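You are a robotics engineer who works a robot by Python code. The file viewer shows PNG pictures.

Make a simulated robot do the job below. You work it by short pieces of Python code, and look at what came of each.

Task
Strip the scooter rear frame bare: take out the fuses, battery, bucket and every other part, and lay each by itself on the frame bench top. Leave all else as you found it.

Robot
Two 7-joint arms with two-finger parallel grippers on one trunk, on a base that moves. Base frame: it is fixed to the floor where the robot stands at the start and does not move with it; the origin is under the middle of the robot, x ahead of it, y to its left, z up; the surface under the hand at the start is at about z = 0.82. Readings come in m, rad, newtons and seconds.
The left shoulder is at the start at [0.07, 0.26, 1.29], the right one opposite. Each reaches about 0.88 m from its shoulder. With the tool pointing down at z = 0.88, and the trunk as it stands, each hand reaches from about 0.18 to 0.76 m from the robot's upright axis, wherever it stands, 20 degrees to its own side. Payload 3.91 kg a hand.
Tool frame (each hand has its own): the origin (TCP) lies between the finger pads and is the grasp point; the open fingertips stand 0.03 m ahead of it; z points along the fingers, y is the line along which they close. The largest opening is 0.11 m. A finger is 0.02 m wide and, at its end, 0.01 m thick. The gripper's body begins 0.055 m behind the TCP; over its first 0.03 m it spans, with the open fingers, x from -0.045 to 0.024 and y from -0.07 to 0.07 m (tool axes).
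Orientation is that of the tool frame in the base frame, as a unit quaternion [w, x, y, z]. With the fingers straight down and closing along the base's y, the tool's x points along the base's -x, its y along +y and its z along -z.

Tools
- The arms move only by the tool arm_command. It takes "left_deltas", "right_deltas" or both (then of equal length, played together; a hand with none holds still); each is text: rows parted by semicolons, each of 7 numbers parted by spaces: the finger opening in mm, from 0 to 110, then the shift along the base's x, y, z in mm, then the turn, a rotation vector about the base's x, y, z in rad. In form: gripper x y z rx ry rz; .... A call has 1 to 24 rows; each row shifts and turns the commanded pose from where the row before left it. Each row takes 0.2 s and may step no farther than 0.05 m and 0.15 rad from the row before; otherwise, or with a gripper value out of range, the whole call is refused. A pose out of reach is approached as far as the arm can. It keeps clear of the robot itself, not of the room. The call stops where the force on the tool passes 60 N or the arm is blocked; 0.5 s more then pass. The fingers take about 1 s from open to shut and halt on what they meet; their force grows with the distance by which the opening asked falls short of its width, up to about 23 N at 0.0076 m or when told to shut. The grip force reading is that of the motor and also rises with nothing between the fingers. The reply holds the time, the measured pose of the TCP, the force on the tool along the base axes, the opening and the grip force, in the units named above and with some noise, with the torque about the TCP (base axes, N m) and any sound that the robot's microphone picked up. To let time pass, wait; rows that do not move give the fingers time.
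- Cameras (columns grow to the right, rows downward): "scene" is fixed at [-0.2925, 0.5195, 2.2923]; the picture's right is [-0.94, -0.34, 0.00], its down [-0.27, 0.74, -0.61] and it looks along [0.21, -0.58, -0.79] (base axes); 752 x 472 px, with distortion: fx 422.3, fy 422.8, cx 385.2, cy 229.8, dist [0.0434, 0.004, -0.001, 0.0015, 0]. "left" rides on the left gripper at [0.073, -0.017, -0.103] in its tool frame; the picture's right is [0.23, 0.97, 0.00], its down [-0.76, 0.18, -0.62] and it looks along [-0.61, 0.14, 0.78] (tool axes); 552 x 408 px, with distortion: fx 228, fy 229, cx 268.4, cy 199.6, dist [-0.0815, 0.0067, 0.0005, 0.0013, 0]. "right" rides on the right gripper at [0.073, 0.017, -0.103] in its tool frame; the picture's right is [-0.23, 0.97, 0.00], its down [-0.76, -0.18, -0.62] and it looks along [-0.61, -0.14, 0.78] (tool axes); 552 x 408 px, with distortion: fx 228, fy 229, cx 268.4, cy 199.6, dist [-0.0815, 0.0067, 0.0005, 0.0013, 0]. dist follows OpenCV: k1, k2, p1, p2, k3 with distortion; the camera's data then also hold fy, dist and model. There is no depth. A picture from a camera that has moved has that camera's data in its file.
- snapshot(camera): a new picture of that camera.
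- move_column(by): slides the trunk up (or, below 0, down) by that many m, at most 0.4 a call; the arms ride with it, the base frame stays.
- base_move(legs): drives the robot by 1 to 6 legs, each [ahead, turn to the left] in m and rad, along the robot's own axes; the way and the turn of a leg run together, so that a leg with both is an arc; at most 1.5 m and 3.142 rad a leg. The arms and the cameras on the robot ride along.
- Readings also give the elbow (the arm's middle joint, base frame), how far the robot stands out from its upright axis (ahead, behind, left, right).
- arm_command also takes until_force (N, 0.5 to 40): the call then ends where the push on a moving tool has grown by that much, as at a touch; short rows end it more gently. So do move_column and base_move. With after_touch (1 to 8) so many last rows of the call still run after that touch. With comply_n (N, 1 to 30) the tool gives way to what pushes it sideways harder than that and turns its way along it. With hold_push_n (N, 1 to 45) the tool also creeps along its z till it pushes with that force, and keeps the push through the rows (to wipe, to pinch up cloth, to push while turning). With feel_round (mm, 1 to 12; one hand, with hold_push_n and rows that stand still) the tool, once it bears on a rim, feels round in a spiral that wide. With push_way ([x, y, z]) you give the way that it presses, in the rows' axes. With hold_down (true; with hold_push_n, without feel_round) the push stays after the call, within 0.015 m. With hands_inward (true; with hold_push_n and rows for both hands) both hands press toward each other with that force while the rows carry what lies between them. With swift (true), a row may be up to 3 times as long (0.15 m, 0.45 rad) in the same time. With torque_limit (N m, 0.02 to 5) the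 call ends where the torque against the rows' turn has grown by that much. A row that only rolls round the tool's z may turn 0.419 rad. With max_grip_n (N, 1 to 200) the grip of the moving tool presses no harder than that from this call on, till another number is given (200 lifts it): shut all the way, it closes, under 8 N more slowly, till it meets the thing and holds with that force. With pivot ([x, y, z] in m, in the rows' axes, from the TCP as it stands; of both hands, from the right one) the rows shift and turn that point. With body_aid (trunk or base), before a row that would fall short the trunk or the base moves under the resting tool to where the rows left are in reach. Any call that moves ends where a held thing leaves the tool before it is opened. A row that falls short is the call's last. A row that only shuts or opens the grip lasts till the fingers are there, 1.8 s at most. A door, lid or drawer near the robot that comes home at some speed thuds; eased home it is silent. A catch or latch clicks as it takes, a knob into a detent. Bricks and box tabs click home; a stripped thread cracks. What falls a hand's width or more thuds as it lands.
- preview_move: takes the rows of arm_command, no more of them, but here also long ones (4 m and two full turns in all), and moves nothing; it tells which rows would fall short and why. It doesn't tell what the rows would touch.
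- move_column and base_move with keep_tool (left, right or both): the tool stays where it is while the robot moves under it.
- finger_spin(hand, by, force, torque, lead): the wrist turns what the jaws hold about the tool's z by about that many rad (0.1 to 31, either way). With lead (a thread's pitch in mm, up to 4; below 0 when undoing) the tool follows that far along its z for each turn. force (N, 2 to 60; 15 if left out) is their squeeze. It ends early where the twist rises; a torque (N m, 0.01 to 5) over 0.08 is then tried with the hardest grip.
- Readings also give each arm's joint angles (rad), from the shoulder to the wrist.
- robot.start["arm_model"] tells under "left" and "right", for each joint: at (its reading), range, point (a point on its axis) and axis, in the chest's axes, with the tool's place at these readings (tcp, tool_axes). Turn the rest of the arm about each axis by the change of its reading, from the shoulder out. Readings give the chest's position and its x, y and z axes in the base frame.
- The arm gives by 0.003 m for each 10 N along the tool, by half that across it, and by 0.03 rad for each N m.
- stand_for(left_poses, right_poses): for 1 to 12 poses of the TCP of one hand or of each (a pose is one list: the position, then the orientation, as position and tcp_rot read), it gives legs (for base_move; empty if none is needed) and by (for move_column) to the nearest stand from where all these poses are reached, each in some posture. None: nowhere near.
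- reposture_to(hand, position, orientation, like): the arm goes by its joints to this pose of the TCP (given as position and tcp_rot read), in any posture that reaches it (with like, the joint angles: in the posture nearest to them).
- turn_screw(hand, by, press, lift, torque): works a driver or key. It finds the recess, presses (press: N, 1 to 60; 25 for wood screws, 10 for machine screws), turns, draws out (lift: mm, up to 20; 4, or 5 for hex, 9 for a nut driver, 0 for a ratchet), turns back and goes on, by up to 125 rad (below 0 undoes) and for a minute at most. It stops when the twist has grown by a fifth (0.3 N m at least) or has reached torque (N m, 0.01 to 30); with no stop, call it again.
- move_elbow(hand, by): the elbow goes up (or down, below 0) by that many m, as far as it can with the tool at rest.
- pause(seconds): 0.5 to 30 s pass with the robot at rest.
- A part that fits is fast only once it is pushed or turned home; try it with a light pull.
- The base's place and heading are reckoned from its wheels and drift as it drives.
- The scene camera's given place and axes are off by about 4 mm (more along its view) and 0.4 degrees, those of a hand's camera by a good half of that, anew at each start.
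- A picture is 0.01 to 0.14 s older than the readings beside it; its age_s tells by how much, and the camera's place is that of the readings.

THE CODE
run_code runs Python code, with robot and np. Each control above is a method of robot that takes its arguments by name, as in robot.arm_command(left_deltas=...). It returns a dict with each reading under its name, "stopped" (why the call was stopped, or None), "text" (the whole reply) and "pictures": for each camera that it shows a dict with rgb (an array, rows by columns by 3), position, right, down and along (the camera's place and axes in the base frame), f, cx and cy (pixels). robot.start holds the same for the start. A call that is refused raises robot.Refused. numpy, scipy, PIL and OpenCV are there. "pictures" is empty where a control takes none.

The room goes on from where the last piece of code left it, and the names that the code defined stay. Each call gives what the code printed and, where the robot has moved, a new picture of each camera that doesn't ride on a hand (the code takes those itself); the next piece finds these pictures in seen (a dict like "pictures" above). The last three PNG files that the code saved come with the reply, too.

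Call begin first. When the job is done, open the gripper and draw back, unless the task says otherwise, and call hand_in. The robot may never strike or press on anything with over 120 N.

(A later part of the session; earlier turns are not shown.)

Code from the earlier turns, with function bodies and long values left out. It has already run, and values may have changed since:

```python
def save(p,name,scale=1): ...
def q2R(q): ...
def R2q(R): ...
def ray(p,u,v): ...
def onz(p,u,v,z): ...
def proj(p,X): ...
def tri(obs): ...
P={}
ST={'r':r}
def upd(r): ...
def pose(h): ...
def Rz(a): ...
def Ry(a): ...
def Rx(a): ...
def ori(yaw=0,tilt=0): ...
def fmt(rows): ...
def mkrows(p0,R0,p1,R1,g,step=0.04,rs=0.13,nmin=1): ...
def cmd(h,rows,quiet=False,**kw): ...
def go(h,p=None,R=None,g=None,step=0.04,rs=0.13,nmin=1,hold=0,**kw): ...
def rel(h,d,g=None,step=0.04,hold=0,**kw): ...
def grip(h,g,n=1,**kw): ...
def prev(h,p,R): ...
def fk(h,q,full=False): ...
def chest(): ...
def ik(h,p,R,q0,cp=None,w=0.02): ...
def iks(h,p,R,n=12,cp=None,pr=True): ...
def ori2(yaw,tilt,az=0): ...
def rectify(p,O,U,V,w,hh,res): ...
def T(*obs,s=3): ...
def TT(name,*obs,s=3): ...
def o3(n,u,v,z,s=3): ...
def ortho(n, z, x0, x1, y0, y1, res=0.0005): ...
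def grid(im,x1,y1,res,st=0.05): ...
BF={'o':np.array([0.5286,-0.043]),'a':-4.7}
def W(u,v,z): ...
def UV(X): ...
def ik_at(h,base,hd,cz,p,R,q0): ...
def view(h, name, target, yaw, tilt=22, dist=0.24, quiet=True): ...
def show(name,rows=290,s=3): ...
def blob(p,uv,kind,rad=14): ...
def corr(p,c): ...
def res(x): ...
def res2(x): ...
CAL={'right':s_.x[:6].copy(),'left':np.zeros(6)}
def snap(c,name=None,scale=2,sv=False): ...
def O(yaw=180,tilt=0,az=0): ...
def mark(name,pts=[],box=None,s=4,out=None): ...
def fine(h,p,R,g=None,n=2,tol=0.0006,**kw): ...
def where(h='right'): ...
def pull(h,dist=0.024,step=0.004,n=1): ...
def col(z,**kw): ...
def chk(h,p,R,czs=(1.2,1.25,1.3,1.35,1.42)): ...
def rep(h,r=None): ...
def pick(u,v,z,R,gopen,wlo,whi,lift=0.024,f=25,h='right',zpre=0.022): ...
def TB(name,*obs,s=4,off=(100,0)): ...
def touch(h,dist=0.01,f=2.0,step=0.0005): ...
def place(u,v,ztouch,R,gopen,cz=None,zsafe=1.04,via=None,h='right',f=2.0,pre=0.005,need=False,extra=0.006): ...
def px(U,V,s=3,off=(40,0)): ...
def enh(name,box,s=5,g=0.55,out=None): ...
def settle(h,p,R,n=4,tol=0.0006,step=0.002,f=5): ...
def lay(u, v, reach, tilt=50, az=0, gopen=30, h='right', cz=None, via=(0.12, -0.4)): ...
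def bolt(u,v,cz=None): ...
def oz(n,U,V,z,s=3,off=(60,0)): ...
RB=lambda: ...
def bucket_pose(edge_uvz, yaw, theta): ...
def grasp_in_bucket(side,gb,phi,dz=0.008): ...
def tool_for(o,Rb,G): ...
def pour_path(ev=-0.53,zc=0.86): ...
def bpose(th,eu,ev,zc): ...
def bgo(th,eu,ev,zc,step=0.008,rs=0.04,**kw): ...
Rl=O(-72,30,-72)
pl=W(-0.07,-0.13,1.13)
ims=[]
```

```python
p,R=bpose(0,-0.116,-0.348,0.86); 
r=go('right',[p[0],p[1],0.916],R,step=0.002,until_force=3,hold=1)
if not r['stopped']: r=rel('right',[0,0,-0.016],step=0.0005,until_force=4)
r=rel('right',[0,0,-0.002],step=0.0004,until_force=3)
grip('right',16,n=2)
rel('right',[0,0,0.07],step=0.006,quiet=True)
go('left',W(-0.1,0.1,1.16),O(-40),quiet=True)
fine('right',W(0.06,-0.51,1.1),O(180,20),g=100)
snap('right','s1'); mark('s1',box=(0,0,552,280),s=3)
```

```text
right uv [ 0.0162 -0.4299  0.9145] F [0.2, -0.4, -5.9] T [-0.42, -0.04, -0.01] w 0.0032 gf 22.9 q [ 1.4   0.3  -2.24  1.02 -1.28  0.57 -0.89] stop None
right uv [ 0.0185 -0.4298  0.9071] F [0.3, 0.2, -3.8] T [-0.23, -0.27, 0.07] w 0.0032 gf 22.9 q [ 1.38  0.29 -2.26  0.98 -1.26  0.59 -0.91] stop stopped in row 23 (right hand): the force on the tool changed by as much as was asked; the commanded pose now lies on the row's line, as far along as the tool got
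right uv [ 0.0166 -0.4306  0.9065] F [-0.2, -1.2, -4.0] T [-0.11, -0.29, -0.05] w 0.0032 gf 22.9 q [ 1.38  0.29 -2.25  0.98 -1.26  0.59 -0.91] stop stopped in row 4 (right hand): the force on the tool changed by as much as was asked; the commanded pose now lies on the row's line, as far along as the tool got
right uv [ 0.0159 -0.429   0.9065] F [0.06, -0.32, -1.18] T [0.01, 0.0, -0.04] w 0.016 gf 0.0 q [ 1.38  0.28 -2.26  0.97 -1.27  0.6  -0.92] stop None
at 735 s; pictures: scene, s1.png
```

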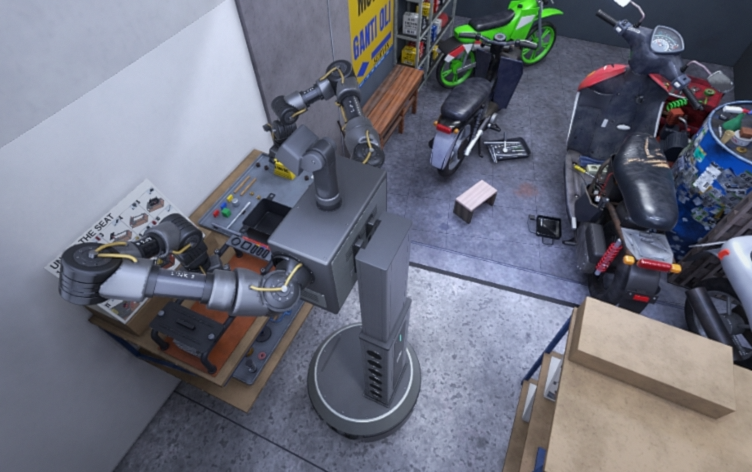

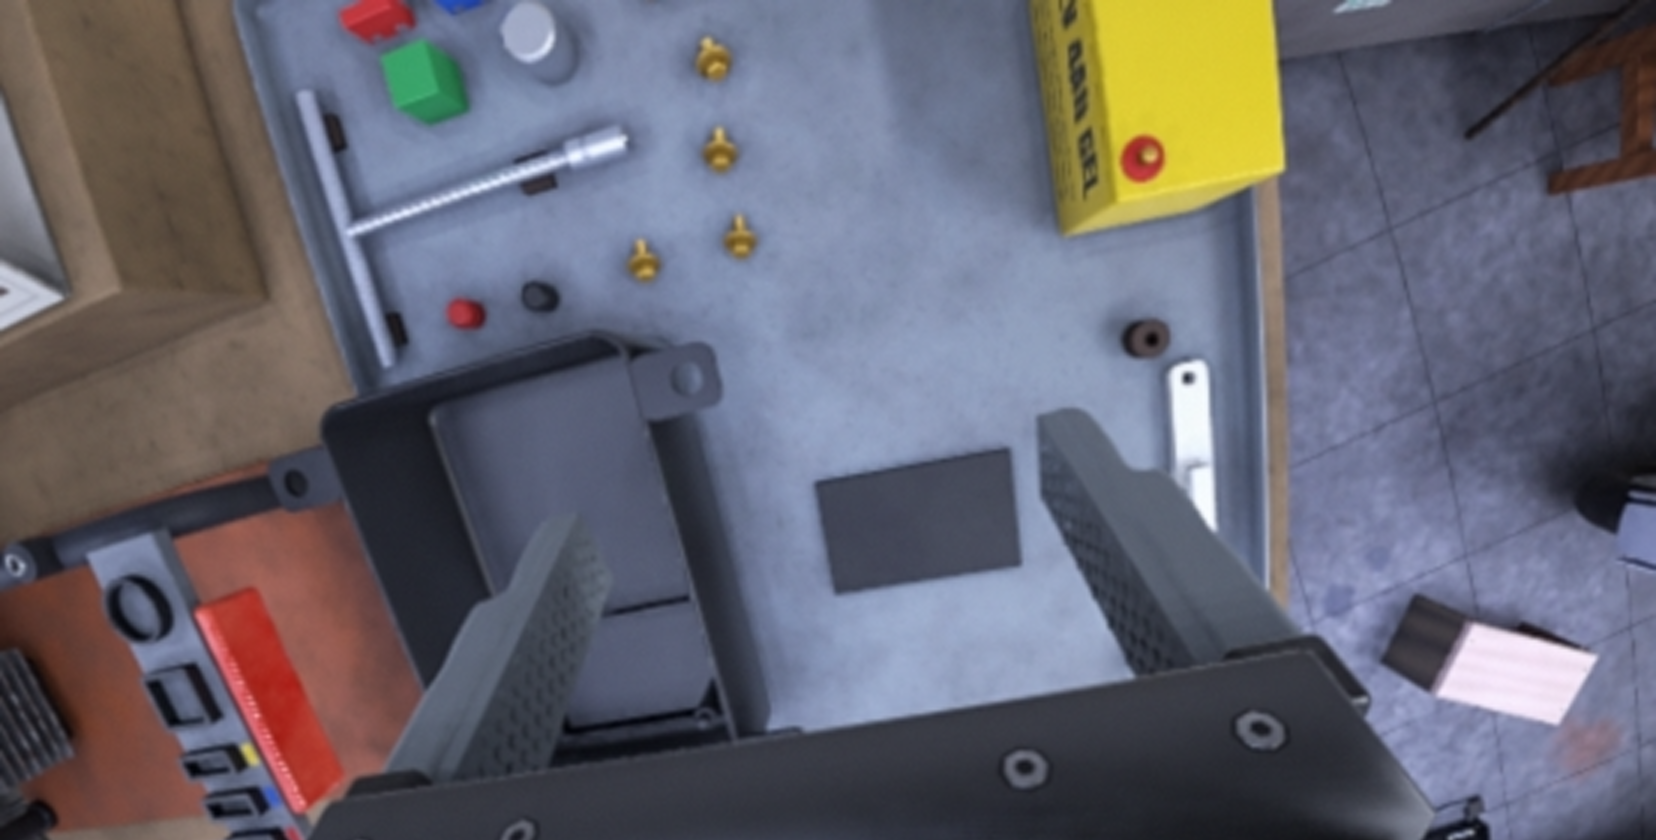

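```python
for U,V in ((816,482),(1009,448),(1020,565),(835,593)): print('pad',oz('s1',U,V,0.825,off=(0,0)))
for U,V in ((713,62),(719,155),(740,241),(644,264)): print('bolt',oz('s1',U,V,0.83,off=(0,0)))
print('batt',oz('s1',1064,237,0.8225,off=(0,0)),'bush',oz('s1',1151,340,0.84,off=(0,0)),'tab',oz('s1',686,376,0.918,off=(0,0)))
for n,U,V in (('F2',549,160),('F2',785,98),('F2',858,660),('F2',640,682)):
    pass
# cover outline from the first survey (first base place)
old=dict(BF); BF['o']=np.array([0.5286,-0.043]); BF['a']=-4.7
for U,V in ((565,300),(812,330),(665,117),(745,676)): print('cover',np.round(UV(onz(corr(P['F2'],CAL['right']),*px(U,V,3,(0,0)),0.96)),4))
BF.update(old)
go('left',W(-0.15,0.42,1.2),O(-30),quiet=True)
go('right',W(0.05,-0.3,1.12),O(180),g=40,quiet=True)
r=upd(robot.base_move(legs=[[0,float(np.radians(36)-ST['r']['robot x, y, heading'][2])]])); print(r['robot x, y, heading'],r['stopped'],r['left_position'],UV(r['right_position']))
for n,(u,v,z) in dict(clipF=(0.105,0.196,1.0),clipF2=(0.105,0.196,1.05),clipN=(-0.105,0.196,1.0),plug=(0,0.19,0.97),pl=(0.17,-0.57,0.86)).items():
    print(n); chk('right',W(u,v,z),O(180),czs=(1.25,1.32))
```

```text
pad [ 0.0375 -0.4902  0.825 ]
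pad [ 0.0344 -0.6015  0.825 ]
pad [-0.0351 -0.5991  0.825 ]
pad [-0.0312 -0.4872  0.825 ]
bolt [ 0.2584 -0.4851  0.83  ]
bolt [ 0.2152 -0.4776  0.83  ]
bolt [ 0.172  -0.4784  0.83  ]
bolt [ 0.1736 -0.4246  0.83  ]
batt [ 0.1378 -0.6457  0.8225] bush [ 0.0777 -0.6788  0.84  ] tab [ 0.1081 -0.4534  0.918 ]
cover [0.0568 0.2495 0.96  ]
cover [0.029  0.1463 0.96  ]
cover [0.1198 0.1951 0.96  ]
cover [-0.1173  0.1956  0.96  ]
[0.0476, -0.1435, 0.645] None [0.0326, 0.428, 1.1869] [0.0301 0.0856 1.121 ]
clipF
  cz 1.25 [ 1.82  0.05 -2.2   1.05 -1.14  0.51  0.18] e 0.000 m 0.32 [ 0.55 -0.08  1.33]
  cz 1.32 [ 1.66  0.05 -2.14  0.96 -1.14  0.39  0.12] e 0.000 m 0.32 [ 0.56 -0.07  1.34]
clipF2
  cz 1.25 [ 1.92  0.04 -2.24  1.07 -1.14  0.62  0.19] e 0.000 m 0.32 [ 0.54 -0.08  1.36]
  cz 1.32 [ 1.78  0.05 -2.18  1.03 -1.14  0.48  0.17] e 0.000 m 0.32 [ 0.55 -0.08  1.38]
clipN
  cz 1.25 [ 1.9  -0.07 -2.02  1.63 -1.08  0.3   0.84] e 0.000 m 0.33 [ 0.51 -0.05  1.36]
  cz 1.32 [ 1.73 -0.08 -2.03  1.56 -1.1   0.16  0.79] e 0.000 m 0.32 [ 0.52 -0.04  1.37]
plug
  cz 1.25 [ 1.81  0.06 -2.09  1.43 -1.1   0.31  0.53] e 0.000 m 0.37 [ 0.55 -0.08  1.32]
  cz 1.32 [ 1.64  0.05 -2.06  1.33 -1.11  0.18  0.46] e 0.000 m 0.36 [ 0.56 -0.07  1.33]
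pl
  cz 1.25 [ 0.26  1.77 -1.23  1.48 -0.62  0.27 -0.96] e 0.000 m 0.79 [ 0.48 -0.61  1.3 ]
  cz 1.32 [ 0.06  1.61 -1.11  1.34 -0.54  0.25 -0.97] e 0.000 m 0.92 [ 0.5  -0.6   1.31]
at 742 s; pictures: scene
```

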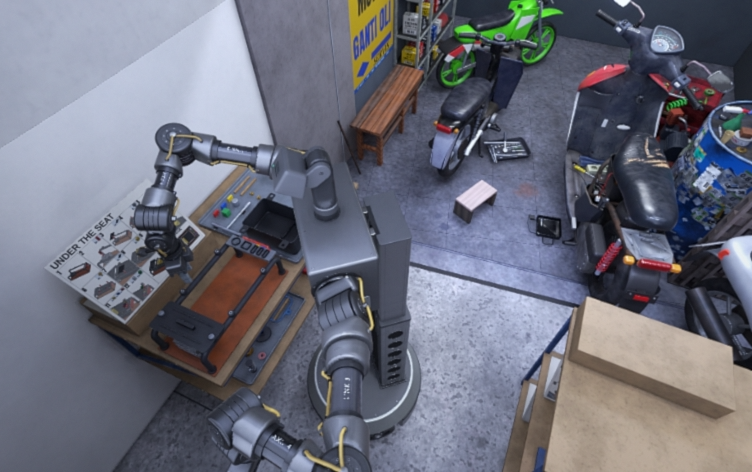

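```python
col(1.33)
fine('right',W(0.04,0.15,1.06),O(180,8)); snap('right','s1'); enh('s1',(60,0,500,270),s=3,g=0.8)
fine('right',W(-0.01,0.12,1.06),O(270)); snap('right','s2'); enh('s2',(0,0,552,270),s=3,g=0.8)
where()
```

```text
right uv [-0.0111  0.1198  1.0609] F [0.1, 0.7, 0.8] T [-0.01, -0.02, -0.03] w 0.0402 gf 0.1 q [ 1.92  0.19 -2.17  1.78 -0.99  0.22 -0.86] stop None
at 751 s; pictures: scene, s1.png, s2.png
```

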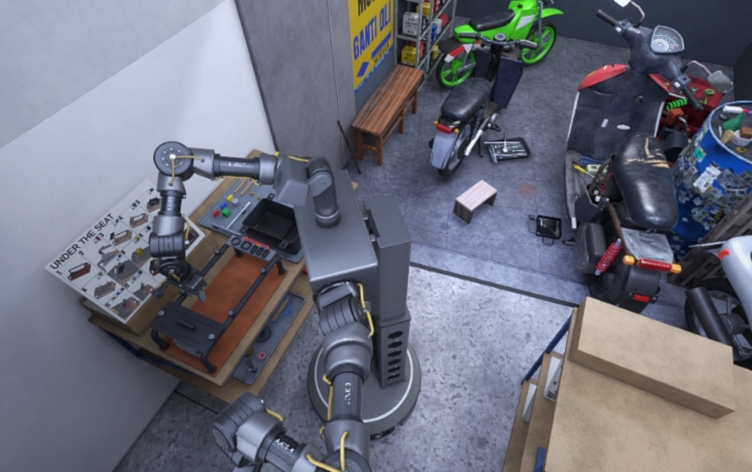

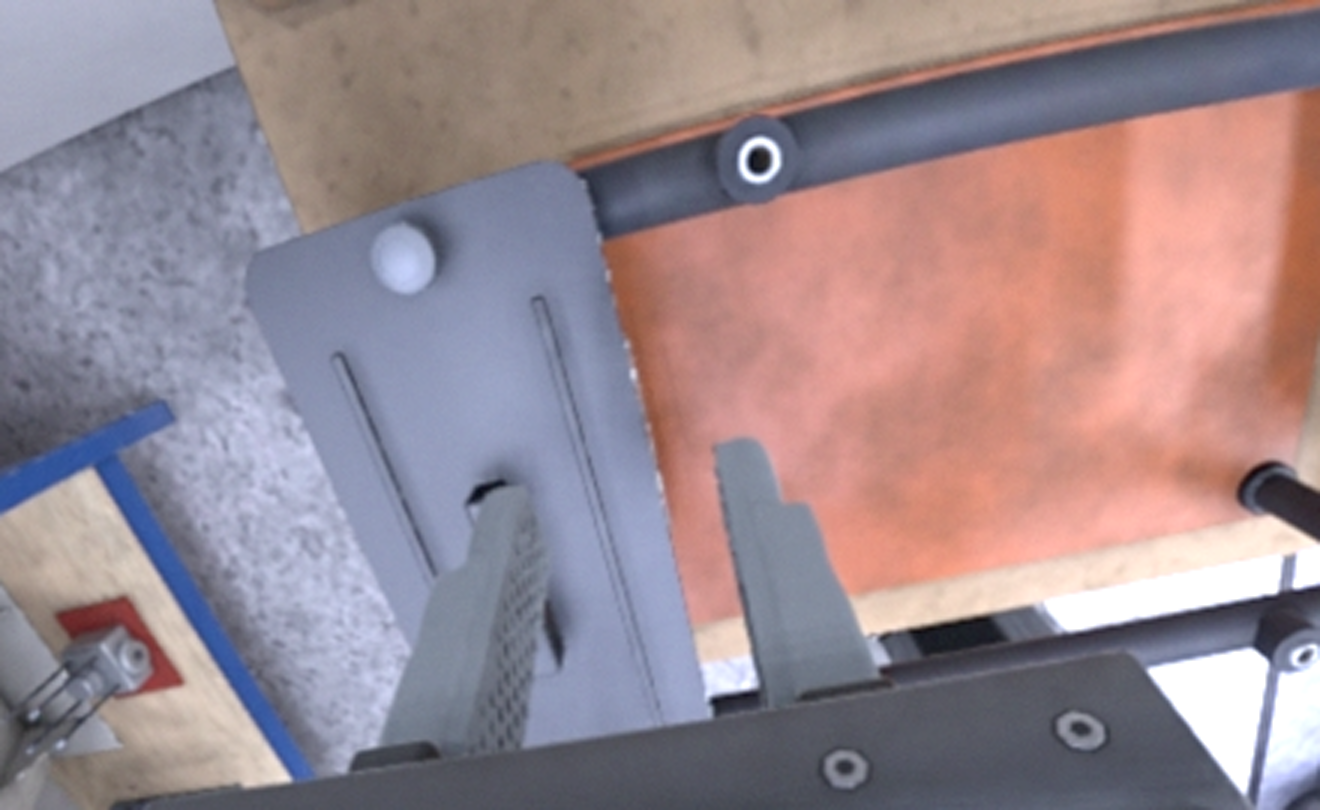

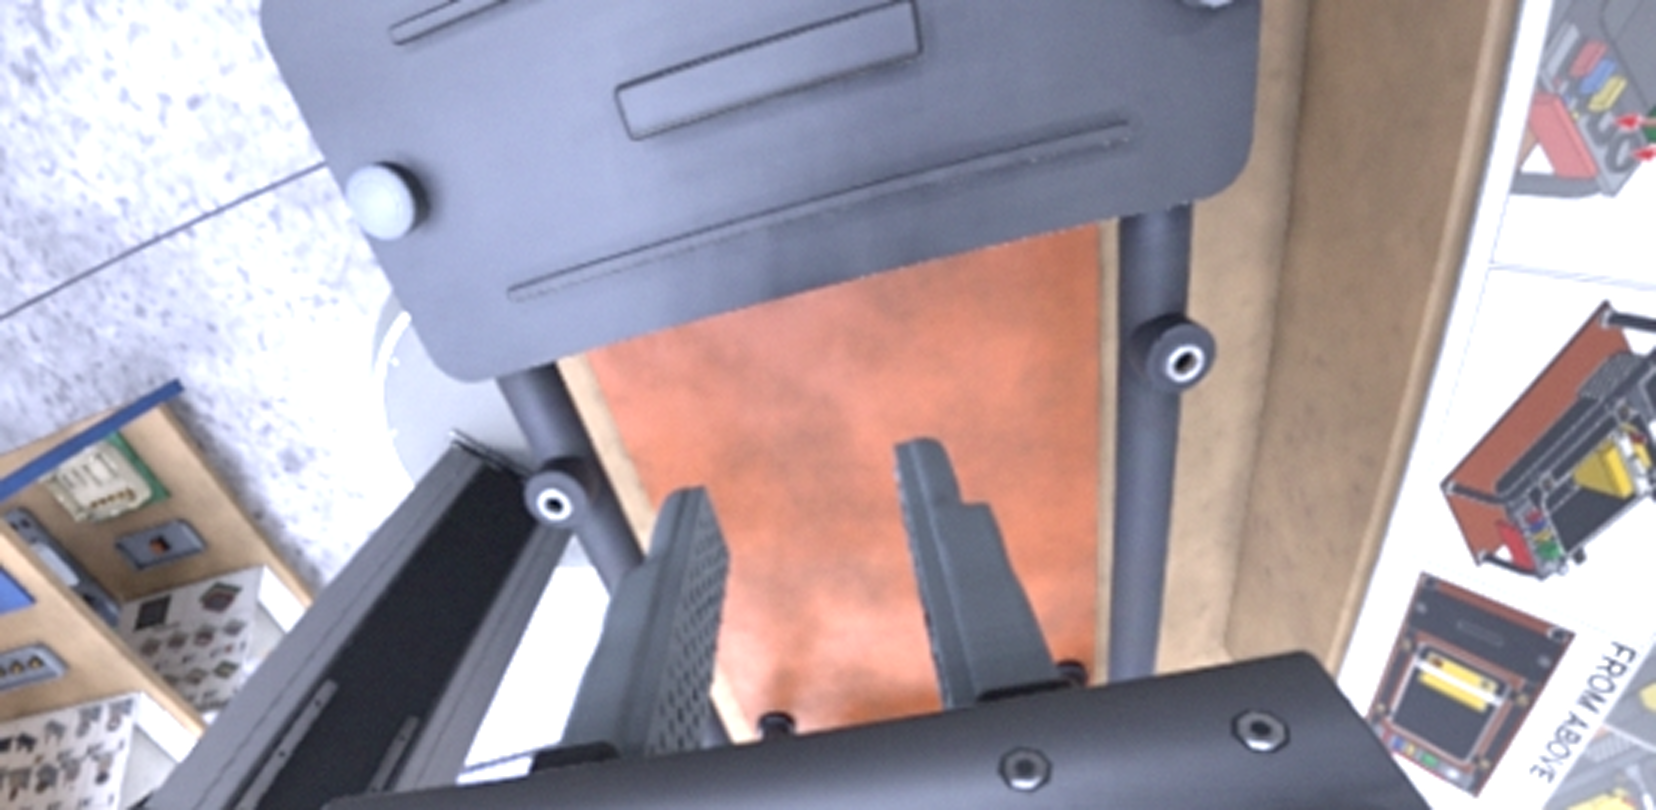

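```python
A=[onz(P['s1'],*px(759,159,3,(60,0)),0.962),onz(P['s2'],*px(1183,361,3,(0,0)),0.962),onz(P['s2'],*px(552,504,3,(0,0)),0.962),onz(P['s1'],*px(1303,657,3,(60,0)),0.962)]
for a in A: print(UV(a))
print(UV(tri([(P['s1'],*px(759,159,3,(60,0))),(P['s2'],*px(1183,361,3,(0,0)))])[0]))
print('clipF',oz('s1',403,260,0.969),'clipN',oz('s2',381,202,0.969,off=(0,0)))
print('rib',oz('s2',616,90,0.972,off=(0,0)),oz('s2',632,138,0.972,off=(0,0)),oz('s2',921,55,0.972,off=(0,0)))
fine('right',W(-0.135,0.195,1.012),O(180),g=30); snap('right','s3'); enh('s3',(190,40,370,200),s=5,g=0.8)
fine('right',W(-0.106,0.185,1.012),O(270),g=30); snap('right','s4'); enh('s4',(190,40,370,200),s=5,g=0.8)
```

```text
[0.105  0.1036 0.962 ]
[0.1032 0.1038 0.962 ]
[-0.1041  0.1013  0.962 ]
[-0.0996 -0.0865  0.962 ]
[0.1048 0.1029 0.9591]
clipF [0.1034 0.203  0.969 ] clipN [-0.1058  0.1994  0.969 ]
rib [-0.0362  0.2054  0.972 ] [-0.036  0.195  0.972] [0.0341 0.1954 0.972 ]
at 760 s; pictures: scene, s3.png, s4.png
```

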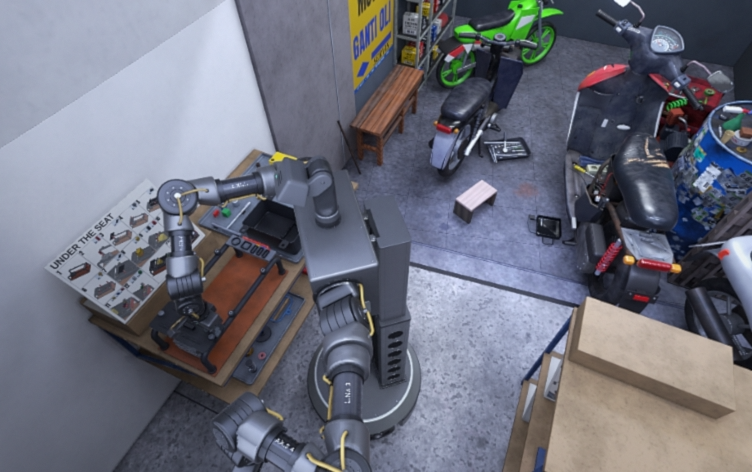

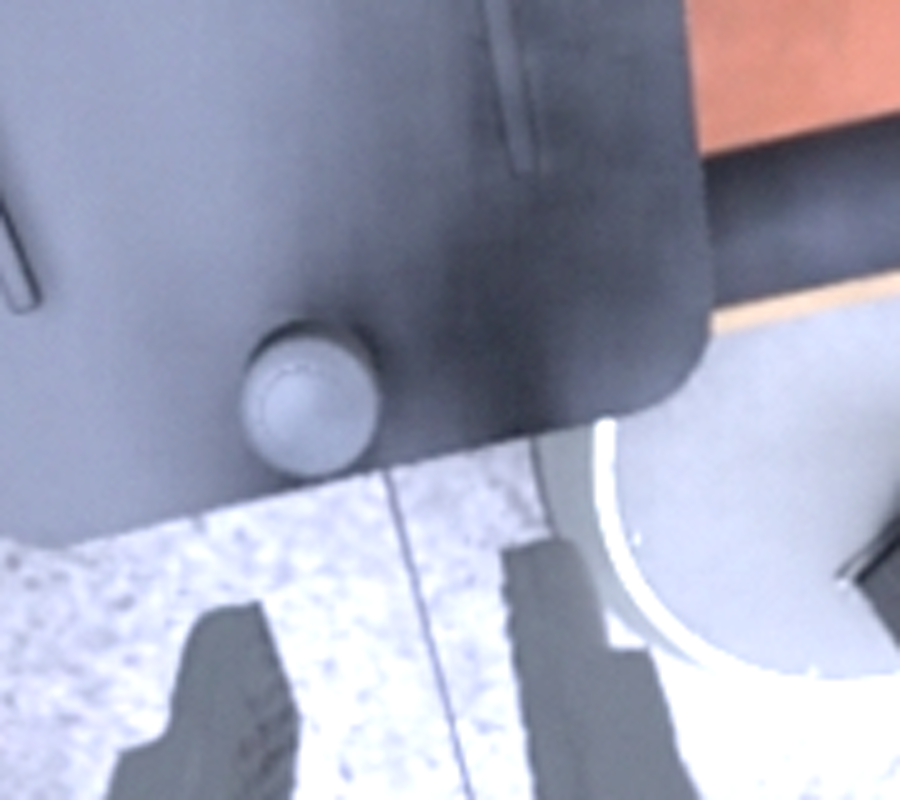

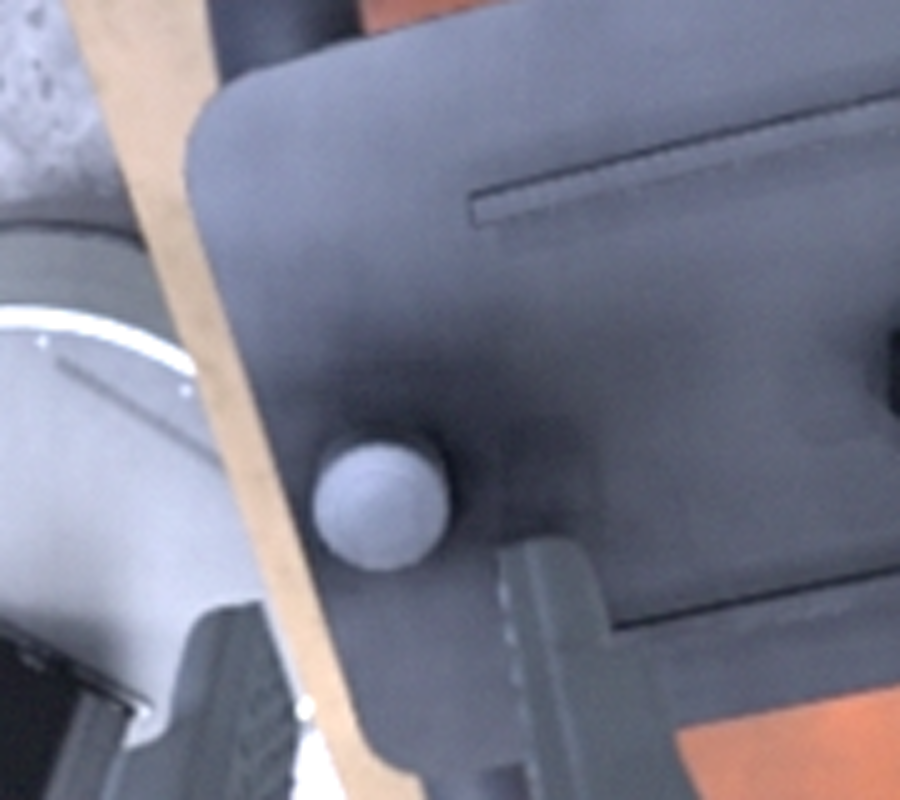

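```python
Xc=W(0.001,0.096+0.007,0); BF['a']+=0.6; BF['o']=BF['o']+(Xc-W(0,0.096,0))[:2]
TB('clipN',('s3',310,406),('s4',381,507),s=5,off=(190,40))
TB('ridge end',('s3',524,174),('s4',0,0),s=5,off=(190,40)) if 0 else None
TB('ridge end L',('s3',27,312),('s4',472,210),s=5,off=(190,40))
X,e=tri([(P['s2'],*px(511,297,3,(0,0))),(P['s3'],*px(524,174,5,(190,40)))]); print('ridge R',UV(X),e)
print('clipF',oz('s1',403,260,0.969),'rib',oz('s2',616,90,0.972,off=(0,0)),oz('s2',632,138,0.972,off=(0,0)),oz('s2',921,55,0.972,off=(0,0)))
for z in (0.958,0.961,0.964):
    print(z,oz('s3',450,455,z,s=5,off=(190,40)),oz('s4',270,430,z,s=5,off=(190,40)))
print(np.linalg.norm(onz(P['s3'],*px(241,406,5,(190,40)),0.968)-onz(P['s3'],*px(379,406,5,(190,40)),0.968)))
```

```text
clipN [-0.1056  0.1932  0.9662] [[-0.3, -0.5], [-0.4, 0.3]]
ridge end L [-0.0859  0.2263  0.9617] [[-0.5, -0.6], [-0.7, 0.5]]
ridge R [-0.0853  0.161   0.9645] [array([0.1, 0.1]), array([-0.1,  0.1])]
clipF [0.1034 0.1949 0.969 ] rib [-0.0361  0.1988  0.972 ] [-0.036   0.1884  0.972 ] [0.0341 0.1881 0.972 ]
0.958 [-0.1201  0.1771  0.958 ] [-0.1184  0.2046  0.958 ]
0.961 [-0.1189  0.1769  0.961 ] [-0.1178  0.2057  0.961 ]
0.964 [-0.1177  0.1768  0.964 ] [-0.1172  0.2067  0.964 ]
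0.01788037682998433
at 760 s; pictures: none, as the robot has not moved
```

```python
chk('right',W(-0.11,-0.56,0.857),O(180,50),czs=(1.33,1.42))
chk('right',W(-0.085,-0.60,0.857),O(120,50,-60),czs=(1.33,1.42))
def clip(u,v):
    fine('right',W(u,v,1.004),O(180),g=30)
    settle('right',W(u,v,0.997),O(180),step=0.001,tol=0.001,n=2)
    settle('right',W(u,v,0.9935),O(180),step=0.0004,tol=0.001,n=2,f=3)
    r=grip('right',0); assert 0.015<r['right_width']<0.02
    r=rel('right',[0,0,0.01],step=0.001,until_force=30,hold=2); assert not r['stopped'] and r['right_width']>0.015
    r=rel('right',[0,0,0.02],step=0.002,until_force=15,hold=2); assert not r['stopped'] and r['right_width']>0.015
go('right',W(-0.1056,0.1935,1.015),O(180),quiet=True)
clip(-0.1056,0.1935)
snap('right','a'); enh('a',(190,40,370,220),s=4,g=0.8)
```

```text
cz 1.33 [ 0.45  0.99 -2.57  1.95 -1.01 -2.01  1.04] e 0.394 m 0.00 [ 0.5  -0.51  1.12]
  cz 1.42 [ 0.25  0.76 -2.54  1.55 -1.03 -2.01  1.24] e 0.001 m 0.00 [ 0.44 -0.48  1.14]
  cz 1.33 [ 0.7   0.98 -2.57  2.   -1.47 -1.2   2.09] e 0.093 m 0.00 [ 0.54 -0.48  1.14]
  cz 1.42 [-0.02  1.14 -1.52  1.72 -0.86 -1.38  0.94] e 0.001 m 0.61 [ 0.46 -0.57  1.23]
right uv [-0.1051  0.1963  0.9971] F [0.1, 0.5, -0.6] T [0.03, 0.02, -0.02] w 0.0299 gf 0.1 q [ 1.63 -0.07 -1.95  1.49 -1.19  0.1   0.7 ] stop None
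right uv [-0.1059  0.1941  0.9951] F [-0.9, 0.8, 0.2] T [0.02, -0.04, 0.0] w 0.0299 gf 0.0 q [ 1.63 -0.07 -1.95  1.49 -1.19  0.09  0.71] stop None
right uv [-0.1059  0.1944  0.995 ] F [0.11, -0.13, 0.0] T [0.01, 0.01, 0.02] w 0.0168 gf 22.7 q [ 1.63 -0.07 -1.95  1.49 -1.19  0.09  0.71] stop None
right uv [-0.1054  0.1934  1.0036] F [0.26, 0.26, -0.35] T [-0.01, -0.03, 0.0] w 0.0168 gf 22.9 q [ 1.64 -0.07 -1.94  1.5  -1.2   0.1   0.72] stop None
right uv [-0.1052  0.1934  1.0235] F [-0.17, 0.44, 0.17] T [0.01, 0.02, -0.01] w 0.0168 gf 22.3 q [ 1.68 -0.06 -1.92  1.52 -1.23  0.13  0.73] stop None
at 777 s; pictures: scene, a.png
```

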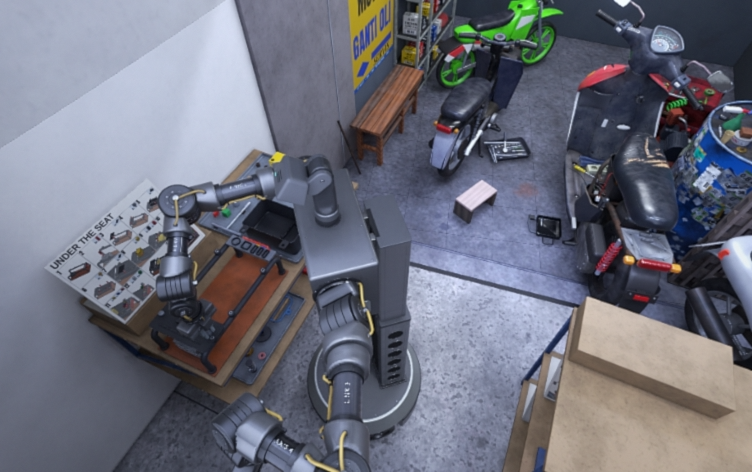

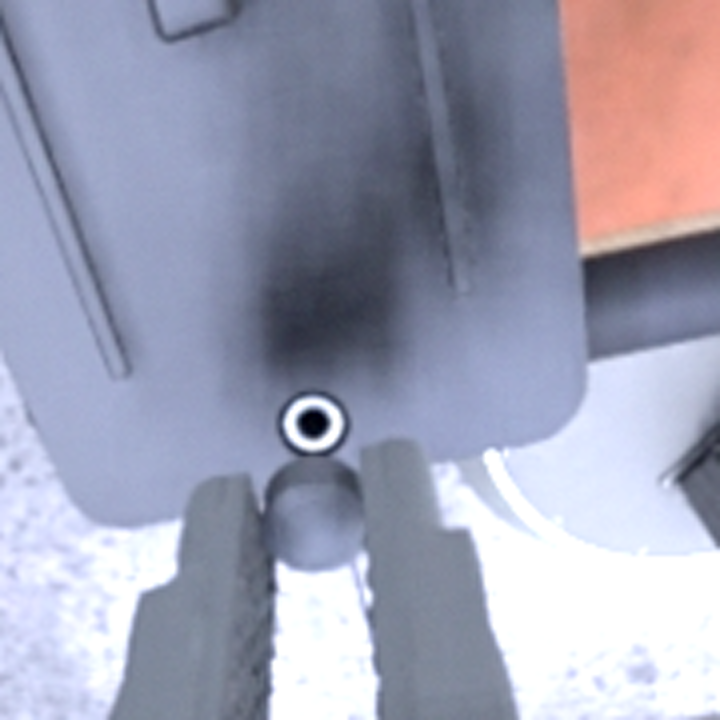

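```python
go('right',W(-0.1,0.19,1.05),O(180),quiet=True)
go('right',W(0.08,-0.1,1.05),O(180),quiet=True)
col(1.38)
go('right',W(0.1,-0.35,1.05),O(180),quiet=True)
r=go('right',W(0.0,-0.57,1.02),O(180),hold=2)
snap('right','s1'); mark('s1',[W(0.0375,-0.4902,0.825),W(0.0344,-0.6015,0.825),W(-0.0351,-0.5991,0.825),W(-0.0312,-0.4872,0.825),W(0.0297,-0.633,0.84),W(-0.066,-0.669,0.84),W(-0.114,-0.669,0.84)],box=(0,0,552,280),s=3)
chk('right',W(-0.07,-0.55,0.86),O(180,-42),czs=(1.3,1.38))
```

```text
right uv [ 0.0021 -0.5692  1.0196] F [-0.05, 0.05, -0.26] T [0.02, -0.01, -0.03] w 0.0168 gf 22.9 q [ 1.43  2.19 -1.92  2.02 -1.12 -0.12 -1.07] stop None
  cz 1.3 [-0.06  1.6  -1.12  1.64 -0.97  0.44 -0.96] e 0.000 m 0.49 [ 0.5  -0.6   1.28]
  cz 1.38 [ 0.25  1.38 -1.48  1.37 -0.95  0.44 -1.02] e 0.000 m 0.52 [ 0.5  -0.58  1.28]
at 785 s; pictures: scene, s1.png
```

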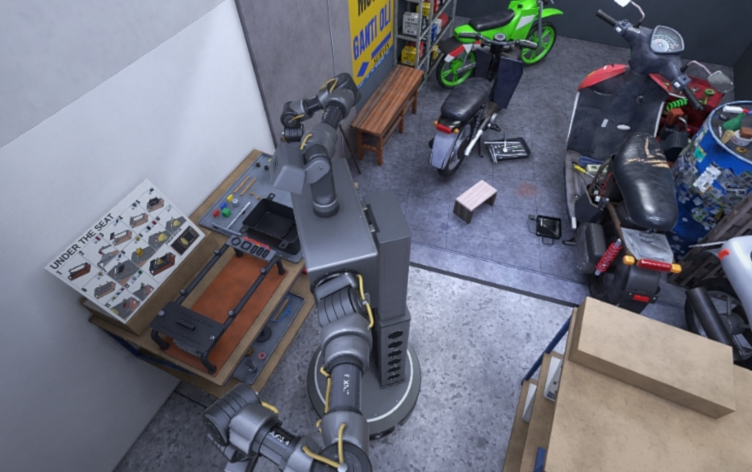

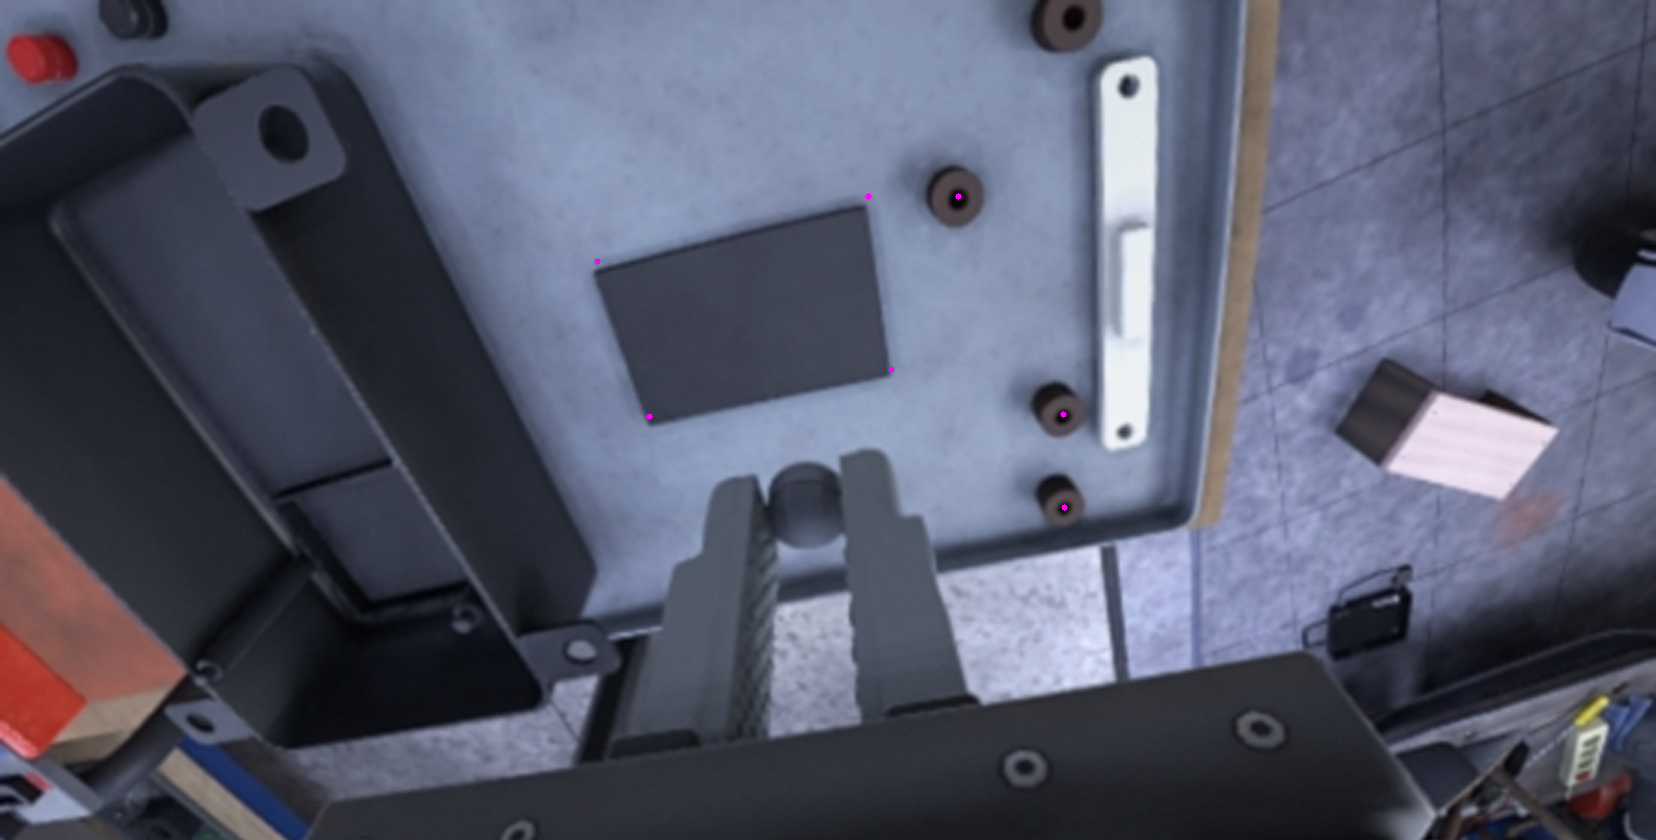

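```python
def lay2(u,v,reach,tilt=-42,gopen=32,h='right'):
    R=O(180,tilt); c=np.cos(np.radians(tilt)); s_=abs(np.sin(np.radians(tilt)))
    t=W(u,v,0)-R[:,2]*0.03; zt=0.8225+max(reach*c+0.003*s_,0.03*c+0.01*s_+0.007)
    r=go(h,[t[0],t[1],0.97],R,step=0.025,rs=0.1,quiet=True); assert not r['stopped']
    r=go(h,[t[0],t[1],zt+0.03],R,step=0.015,hold=1,quiet=True); assert not r['stopped']
    r=go(h,[t[0],t[1],zt+0.009],R,step=0.002,hold=1,quiet=True,until_force=2)
    if not r['stopped']: r=go(h,[t[0],t[1],zt],R,step=0.0005,quiet=True,until_force=1.5)
    where(h)
    grip(h,21,quiet=True); grip(h,gopen,n=2,quiet=True)
    rel(h,[0,0,0.05],step=0.012,hold=3,quiet=True)
    go(h,W(u+0.04,v,1.02),O(180),quiet=True,hold=2)
lay2(-0.088,-0.548,0.046)
snap('right','a'); mark('a',box=(60,0,500,280),s=2)
go('right',W(0.1,-0.35,1.05),O(180),quiet=True)
go('right',W(0.08,-0.1,1.05),O(180),quiet=True)
col(1.32)
go('right',W(0.08,0.194,1.04),O(180),quiet=True)
fine('right',W(0.078,0.194,1.012),O(180),g=30); snap('right','s3'); mark('s3',[W(0.1035,0.1945,0.967)],box=(190,40,370,200),s=5)
```

```text
right uv [-0.0667 -0.5475  0.8573] F [-0.1, -0.6, 1.1] T [0.04, 0.02, 0.0] w 0.0168 gf 22.2 q [ 0.77  1.38 -2.15  1.42 -0.75  0.52 -0.92] stop None
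at 812 s; pictures: scene, a.png, s3.png
```

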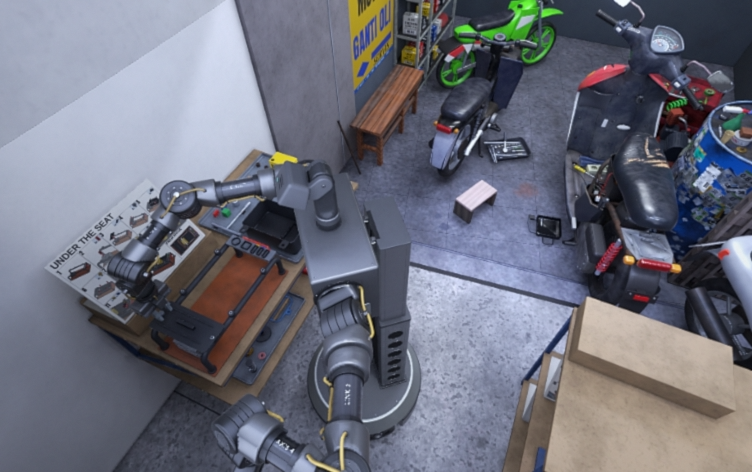

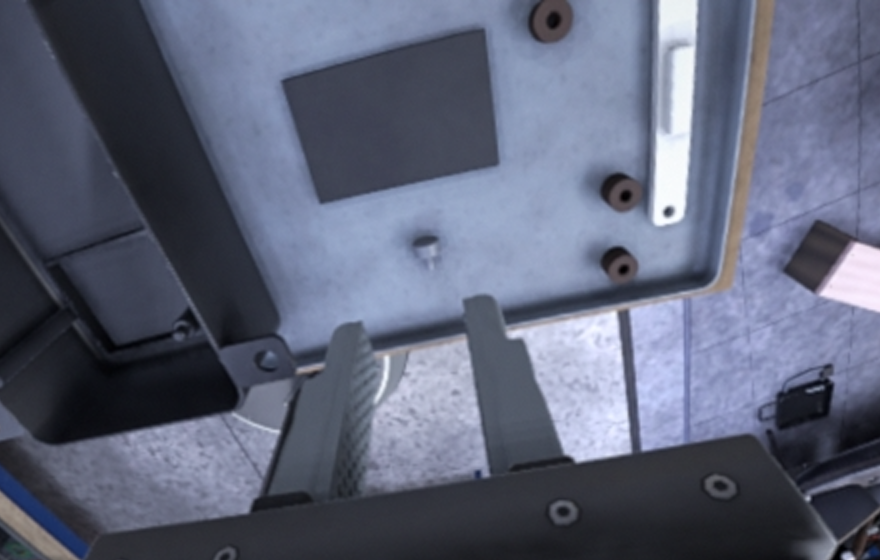

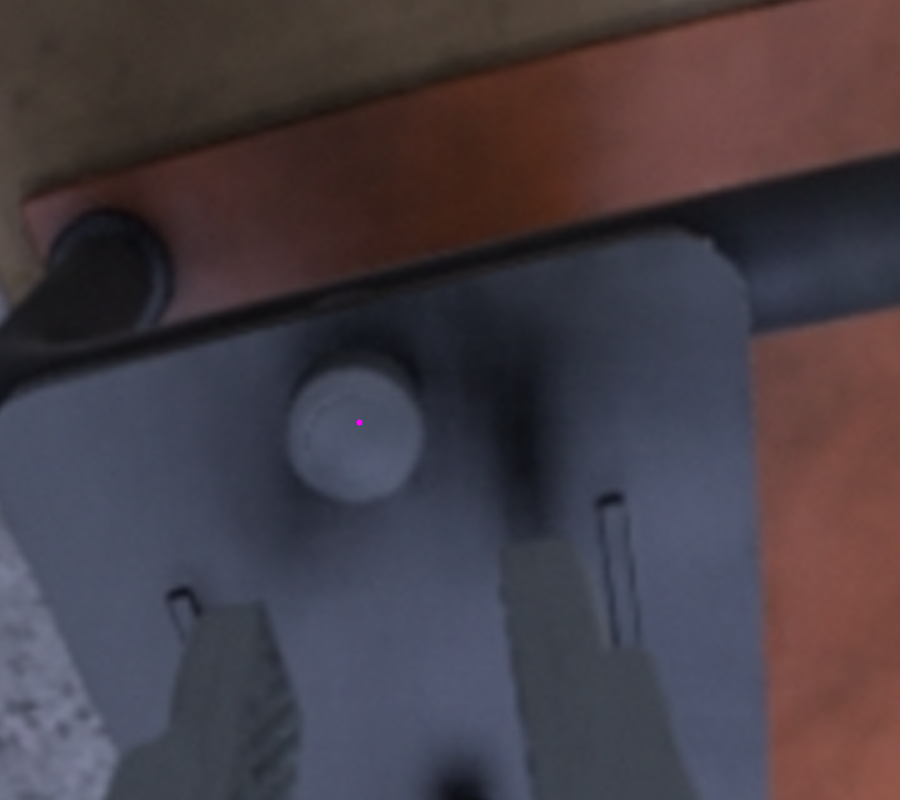

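```python
clip(0.103,0.195)
go('right',W(0.1,0.19,1.05),O(180),quiet=True)
go('right',W(0.08,-0.1,1.05),O(180),quiet=True)
col(1.38)
go('right',W(0.1,-0.35,1.05),O(180),quiet=True)
go('right',W(0.0,-0.59,1.02),O(180),quiet=True)
lay2(-0.088,-0.608,0.046)
snap('right','a'); mark('a',box=(60,0,500,280),s=2)
go('right',W(0.1,-0.35,1.05),O(180),quiet=True)
go('right',W(0.08,-0.1,1.05),O(180),quiet=True)
col(1.33)
go('right',W(0.0,0.194,1.04),O(180),quiet=True)
fine('right',W(-0.001,0.1937,1.012),O(180),g=26); snap('right','s3'); mark('s3',[W(u,v,0.972) for u in(-0.036,0.034) for v in (0.1885,0.1988)],box=(130,0,430,250),s=3)
```

```text
right uv [0.1024 0.1962 0.9968] F [0.0, -0.5, -0.6] T [-0.01, 0.01, -0.03] w 0.0298 gf 0.0 q [ 1.64  0.02 -2.1   0.9  -1.19  0.37  0.07] stop None
right uv [0.1019 0.1953 0.9946] F [0.0, 0.6, 0.2] T [-0.02, -0.01, 0.01] w 0.0298 gf 0.0 q [ 1.63  0.03 -2.1   0.9  -1.18  0.37  0.07] stop None
right uv [0.1024 0.1945 0.9946] F [-0.14, -1.72, 0.37] T [-0.09, 0.03, -0.01] w 0.0166 gf 23.1 q [ 1.63  0.02 -2.1   0.9  -1.18  0.37  0.07] stop None
right uv [0.1021 0.1956 1.0041] F [0.85, -1.7, -0.27] T [-0.03, -0.02, -0.01] w 0.0166 gf 23.0 q [ 1.65  0.03 -2.09  0.91 -1.19  0.37  0.07] stop None
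right uv [0.1021 0.196  1.0244] F [-0.81, -0.2, 0.27] T [-0.02, -0.02, 0.01] w 0.0166 gf 23.1 q [ 1.69  0.04 -2.08  0.93 -1.22  0.38  0.07] stop None
right uv [-0.0683 -0.6083  0.8567] F [-0.1, -0.5, 1.0] T [-0.03, -0.01, 0.01] w 0.0166 gf 23.4 q [ 0.71  1.37 -2.25  1.27 -0.63  0.64 -0.98] stop stopped in row 22 (right hand): the force on the tool changed by as much as was asked; the commanded pose now lies on the row's line, as far along as the tool got
right uv [-0.0683 -0.6083  0.8567] F [-0.1, -0.5, 1.0] T [-0.03, -0.01, 0.01] w 0.0166 gf 23.4 q [ 0.71  1.37 -2.25  1.27 -0.63  0.64 -0.98] stop stopped in row 22 (right hand): the force on the tool changed by as much as was asked; the commanded pose now lies on the row's line, as far along as the tool got
at 865 s; pictures: scene, a.png, s3.png
```

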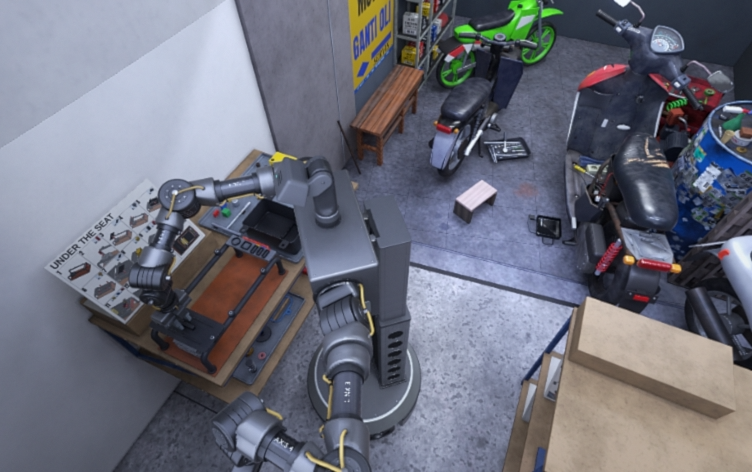

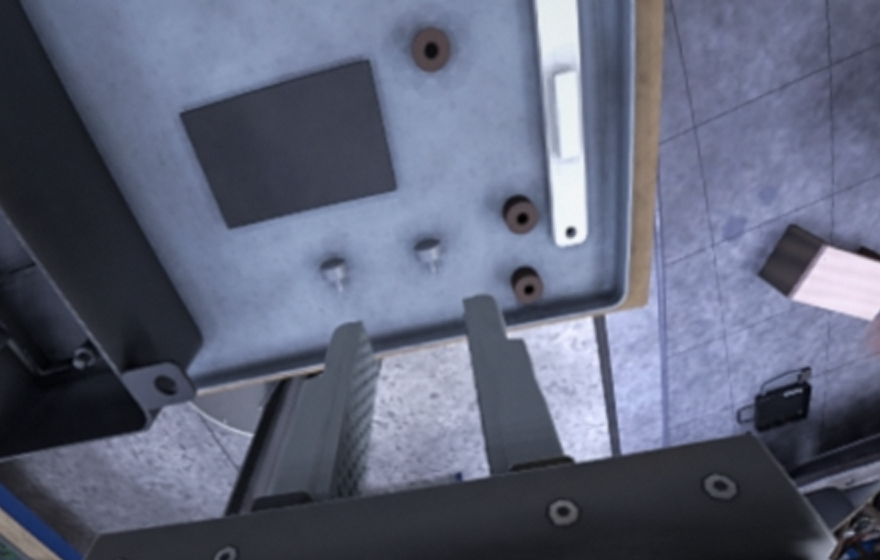

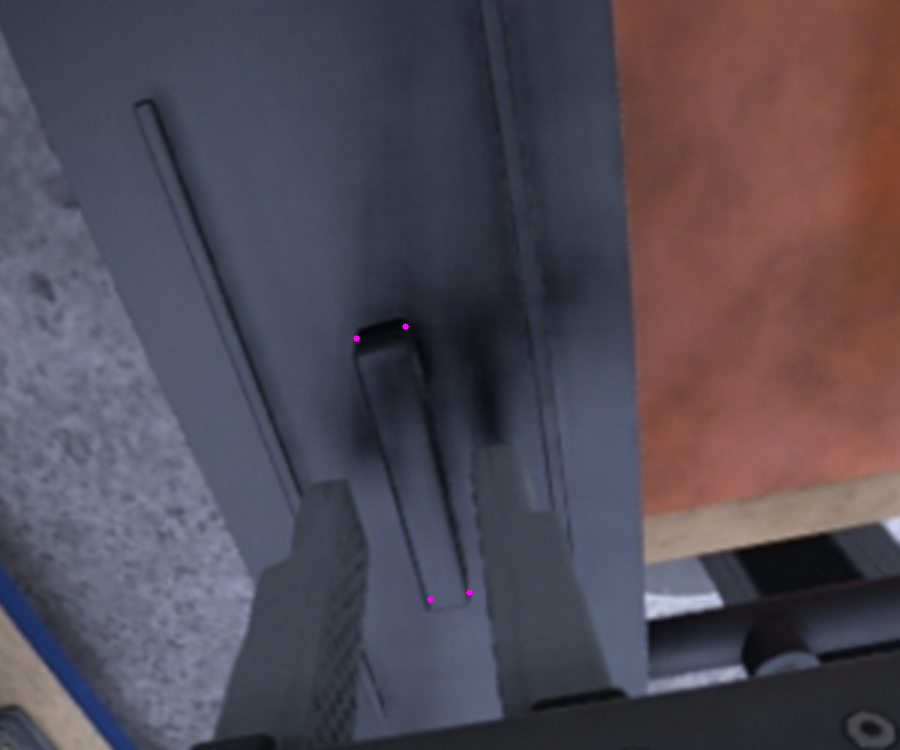

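```python
settle('right',W(-0.0015,0.1937,0.9955),O(180),step=0.001,tol=0.001,n=2,f=3)
r=grip('right',0); assert 0.007<r['right_width']<0.014
r=rel('right',[0,0,0.01],step=0.001,until_force=25,hold=2); assert not r['stopped']
r=rel('right',[0,0,0.05],step=0.004,until_force=10,hold=2); assert not r['stopped']
snap('right','a'); enh('a',(0,0,552,280),s=2,g=0.8)
go('left',W(-0.33,0.38,1.15),ori2(BF['a']-20,35,BF['a']-20),quiet=True) if 0 else None
p=snap('scene'); save(p['rgb'][240:400,120:300],'sc.png',5)
```

```text
right uv [-0.0001  0.1938  0.9953] F [-0.5, 0.0, -1.2] T [-0.01, 0.01, -0.01] w 0.0256 gf 0.0 q [ 1.64  0.04 -2.    1.3  -1.18  0.17  0.42] stop None
right uv [-0.0012  0.1925  0.9952] F [0.18, 0.24, 0.38] T [0.0, -0.02, 0.0] w 0.0115 gf 22.9 q [ 1.64  0.04 -2.    1.3  -1.18  0.17  0.42] stop None
right uv [-0.0014  0.1934  1.0052] F [-0.16, 0.12, -1.64] T [0.01, 0.04, -0.01] w 0.0115 gf 23.2 q [ 1.67  0.04 -2.01  1.31 -1.17  0.19  0.44] stop None
right uv [-0.0008  0.1924  1.0553] F [-0.11, -0.09, -1.3] T [0.01, 0.0, -0.03] w 0.0115 gf 23.4 q [ 1.75  0.05 -1.96  1.36 -1.23  0.25  0.45] stop None
at 876 s; pictures: scene, a.png, sc.png
```

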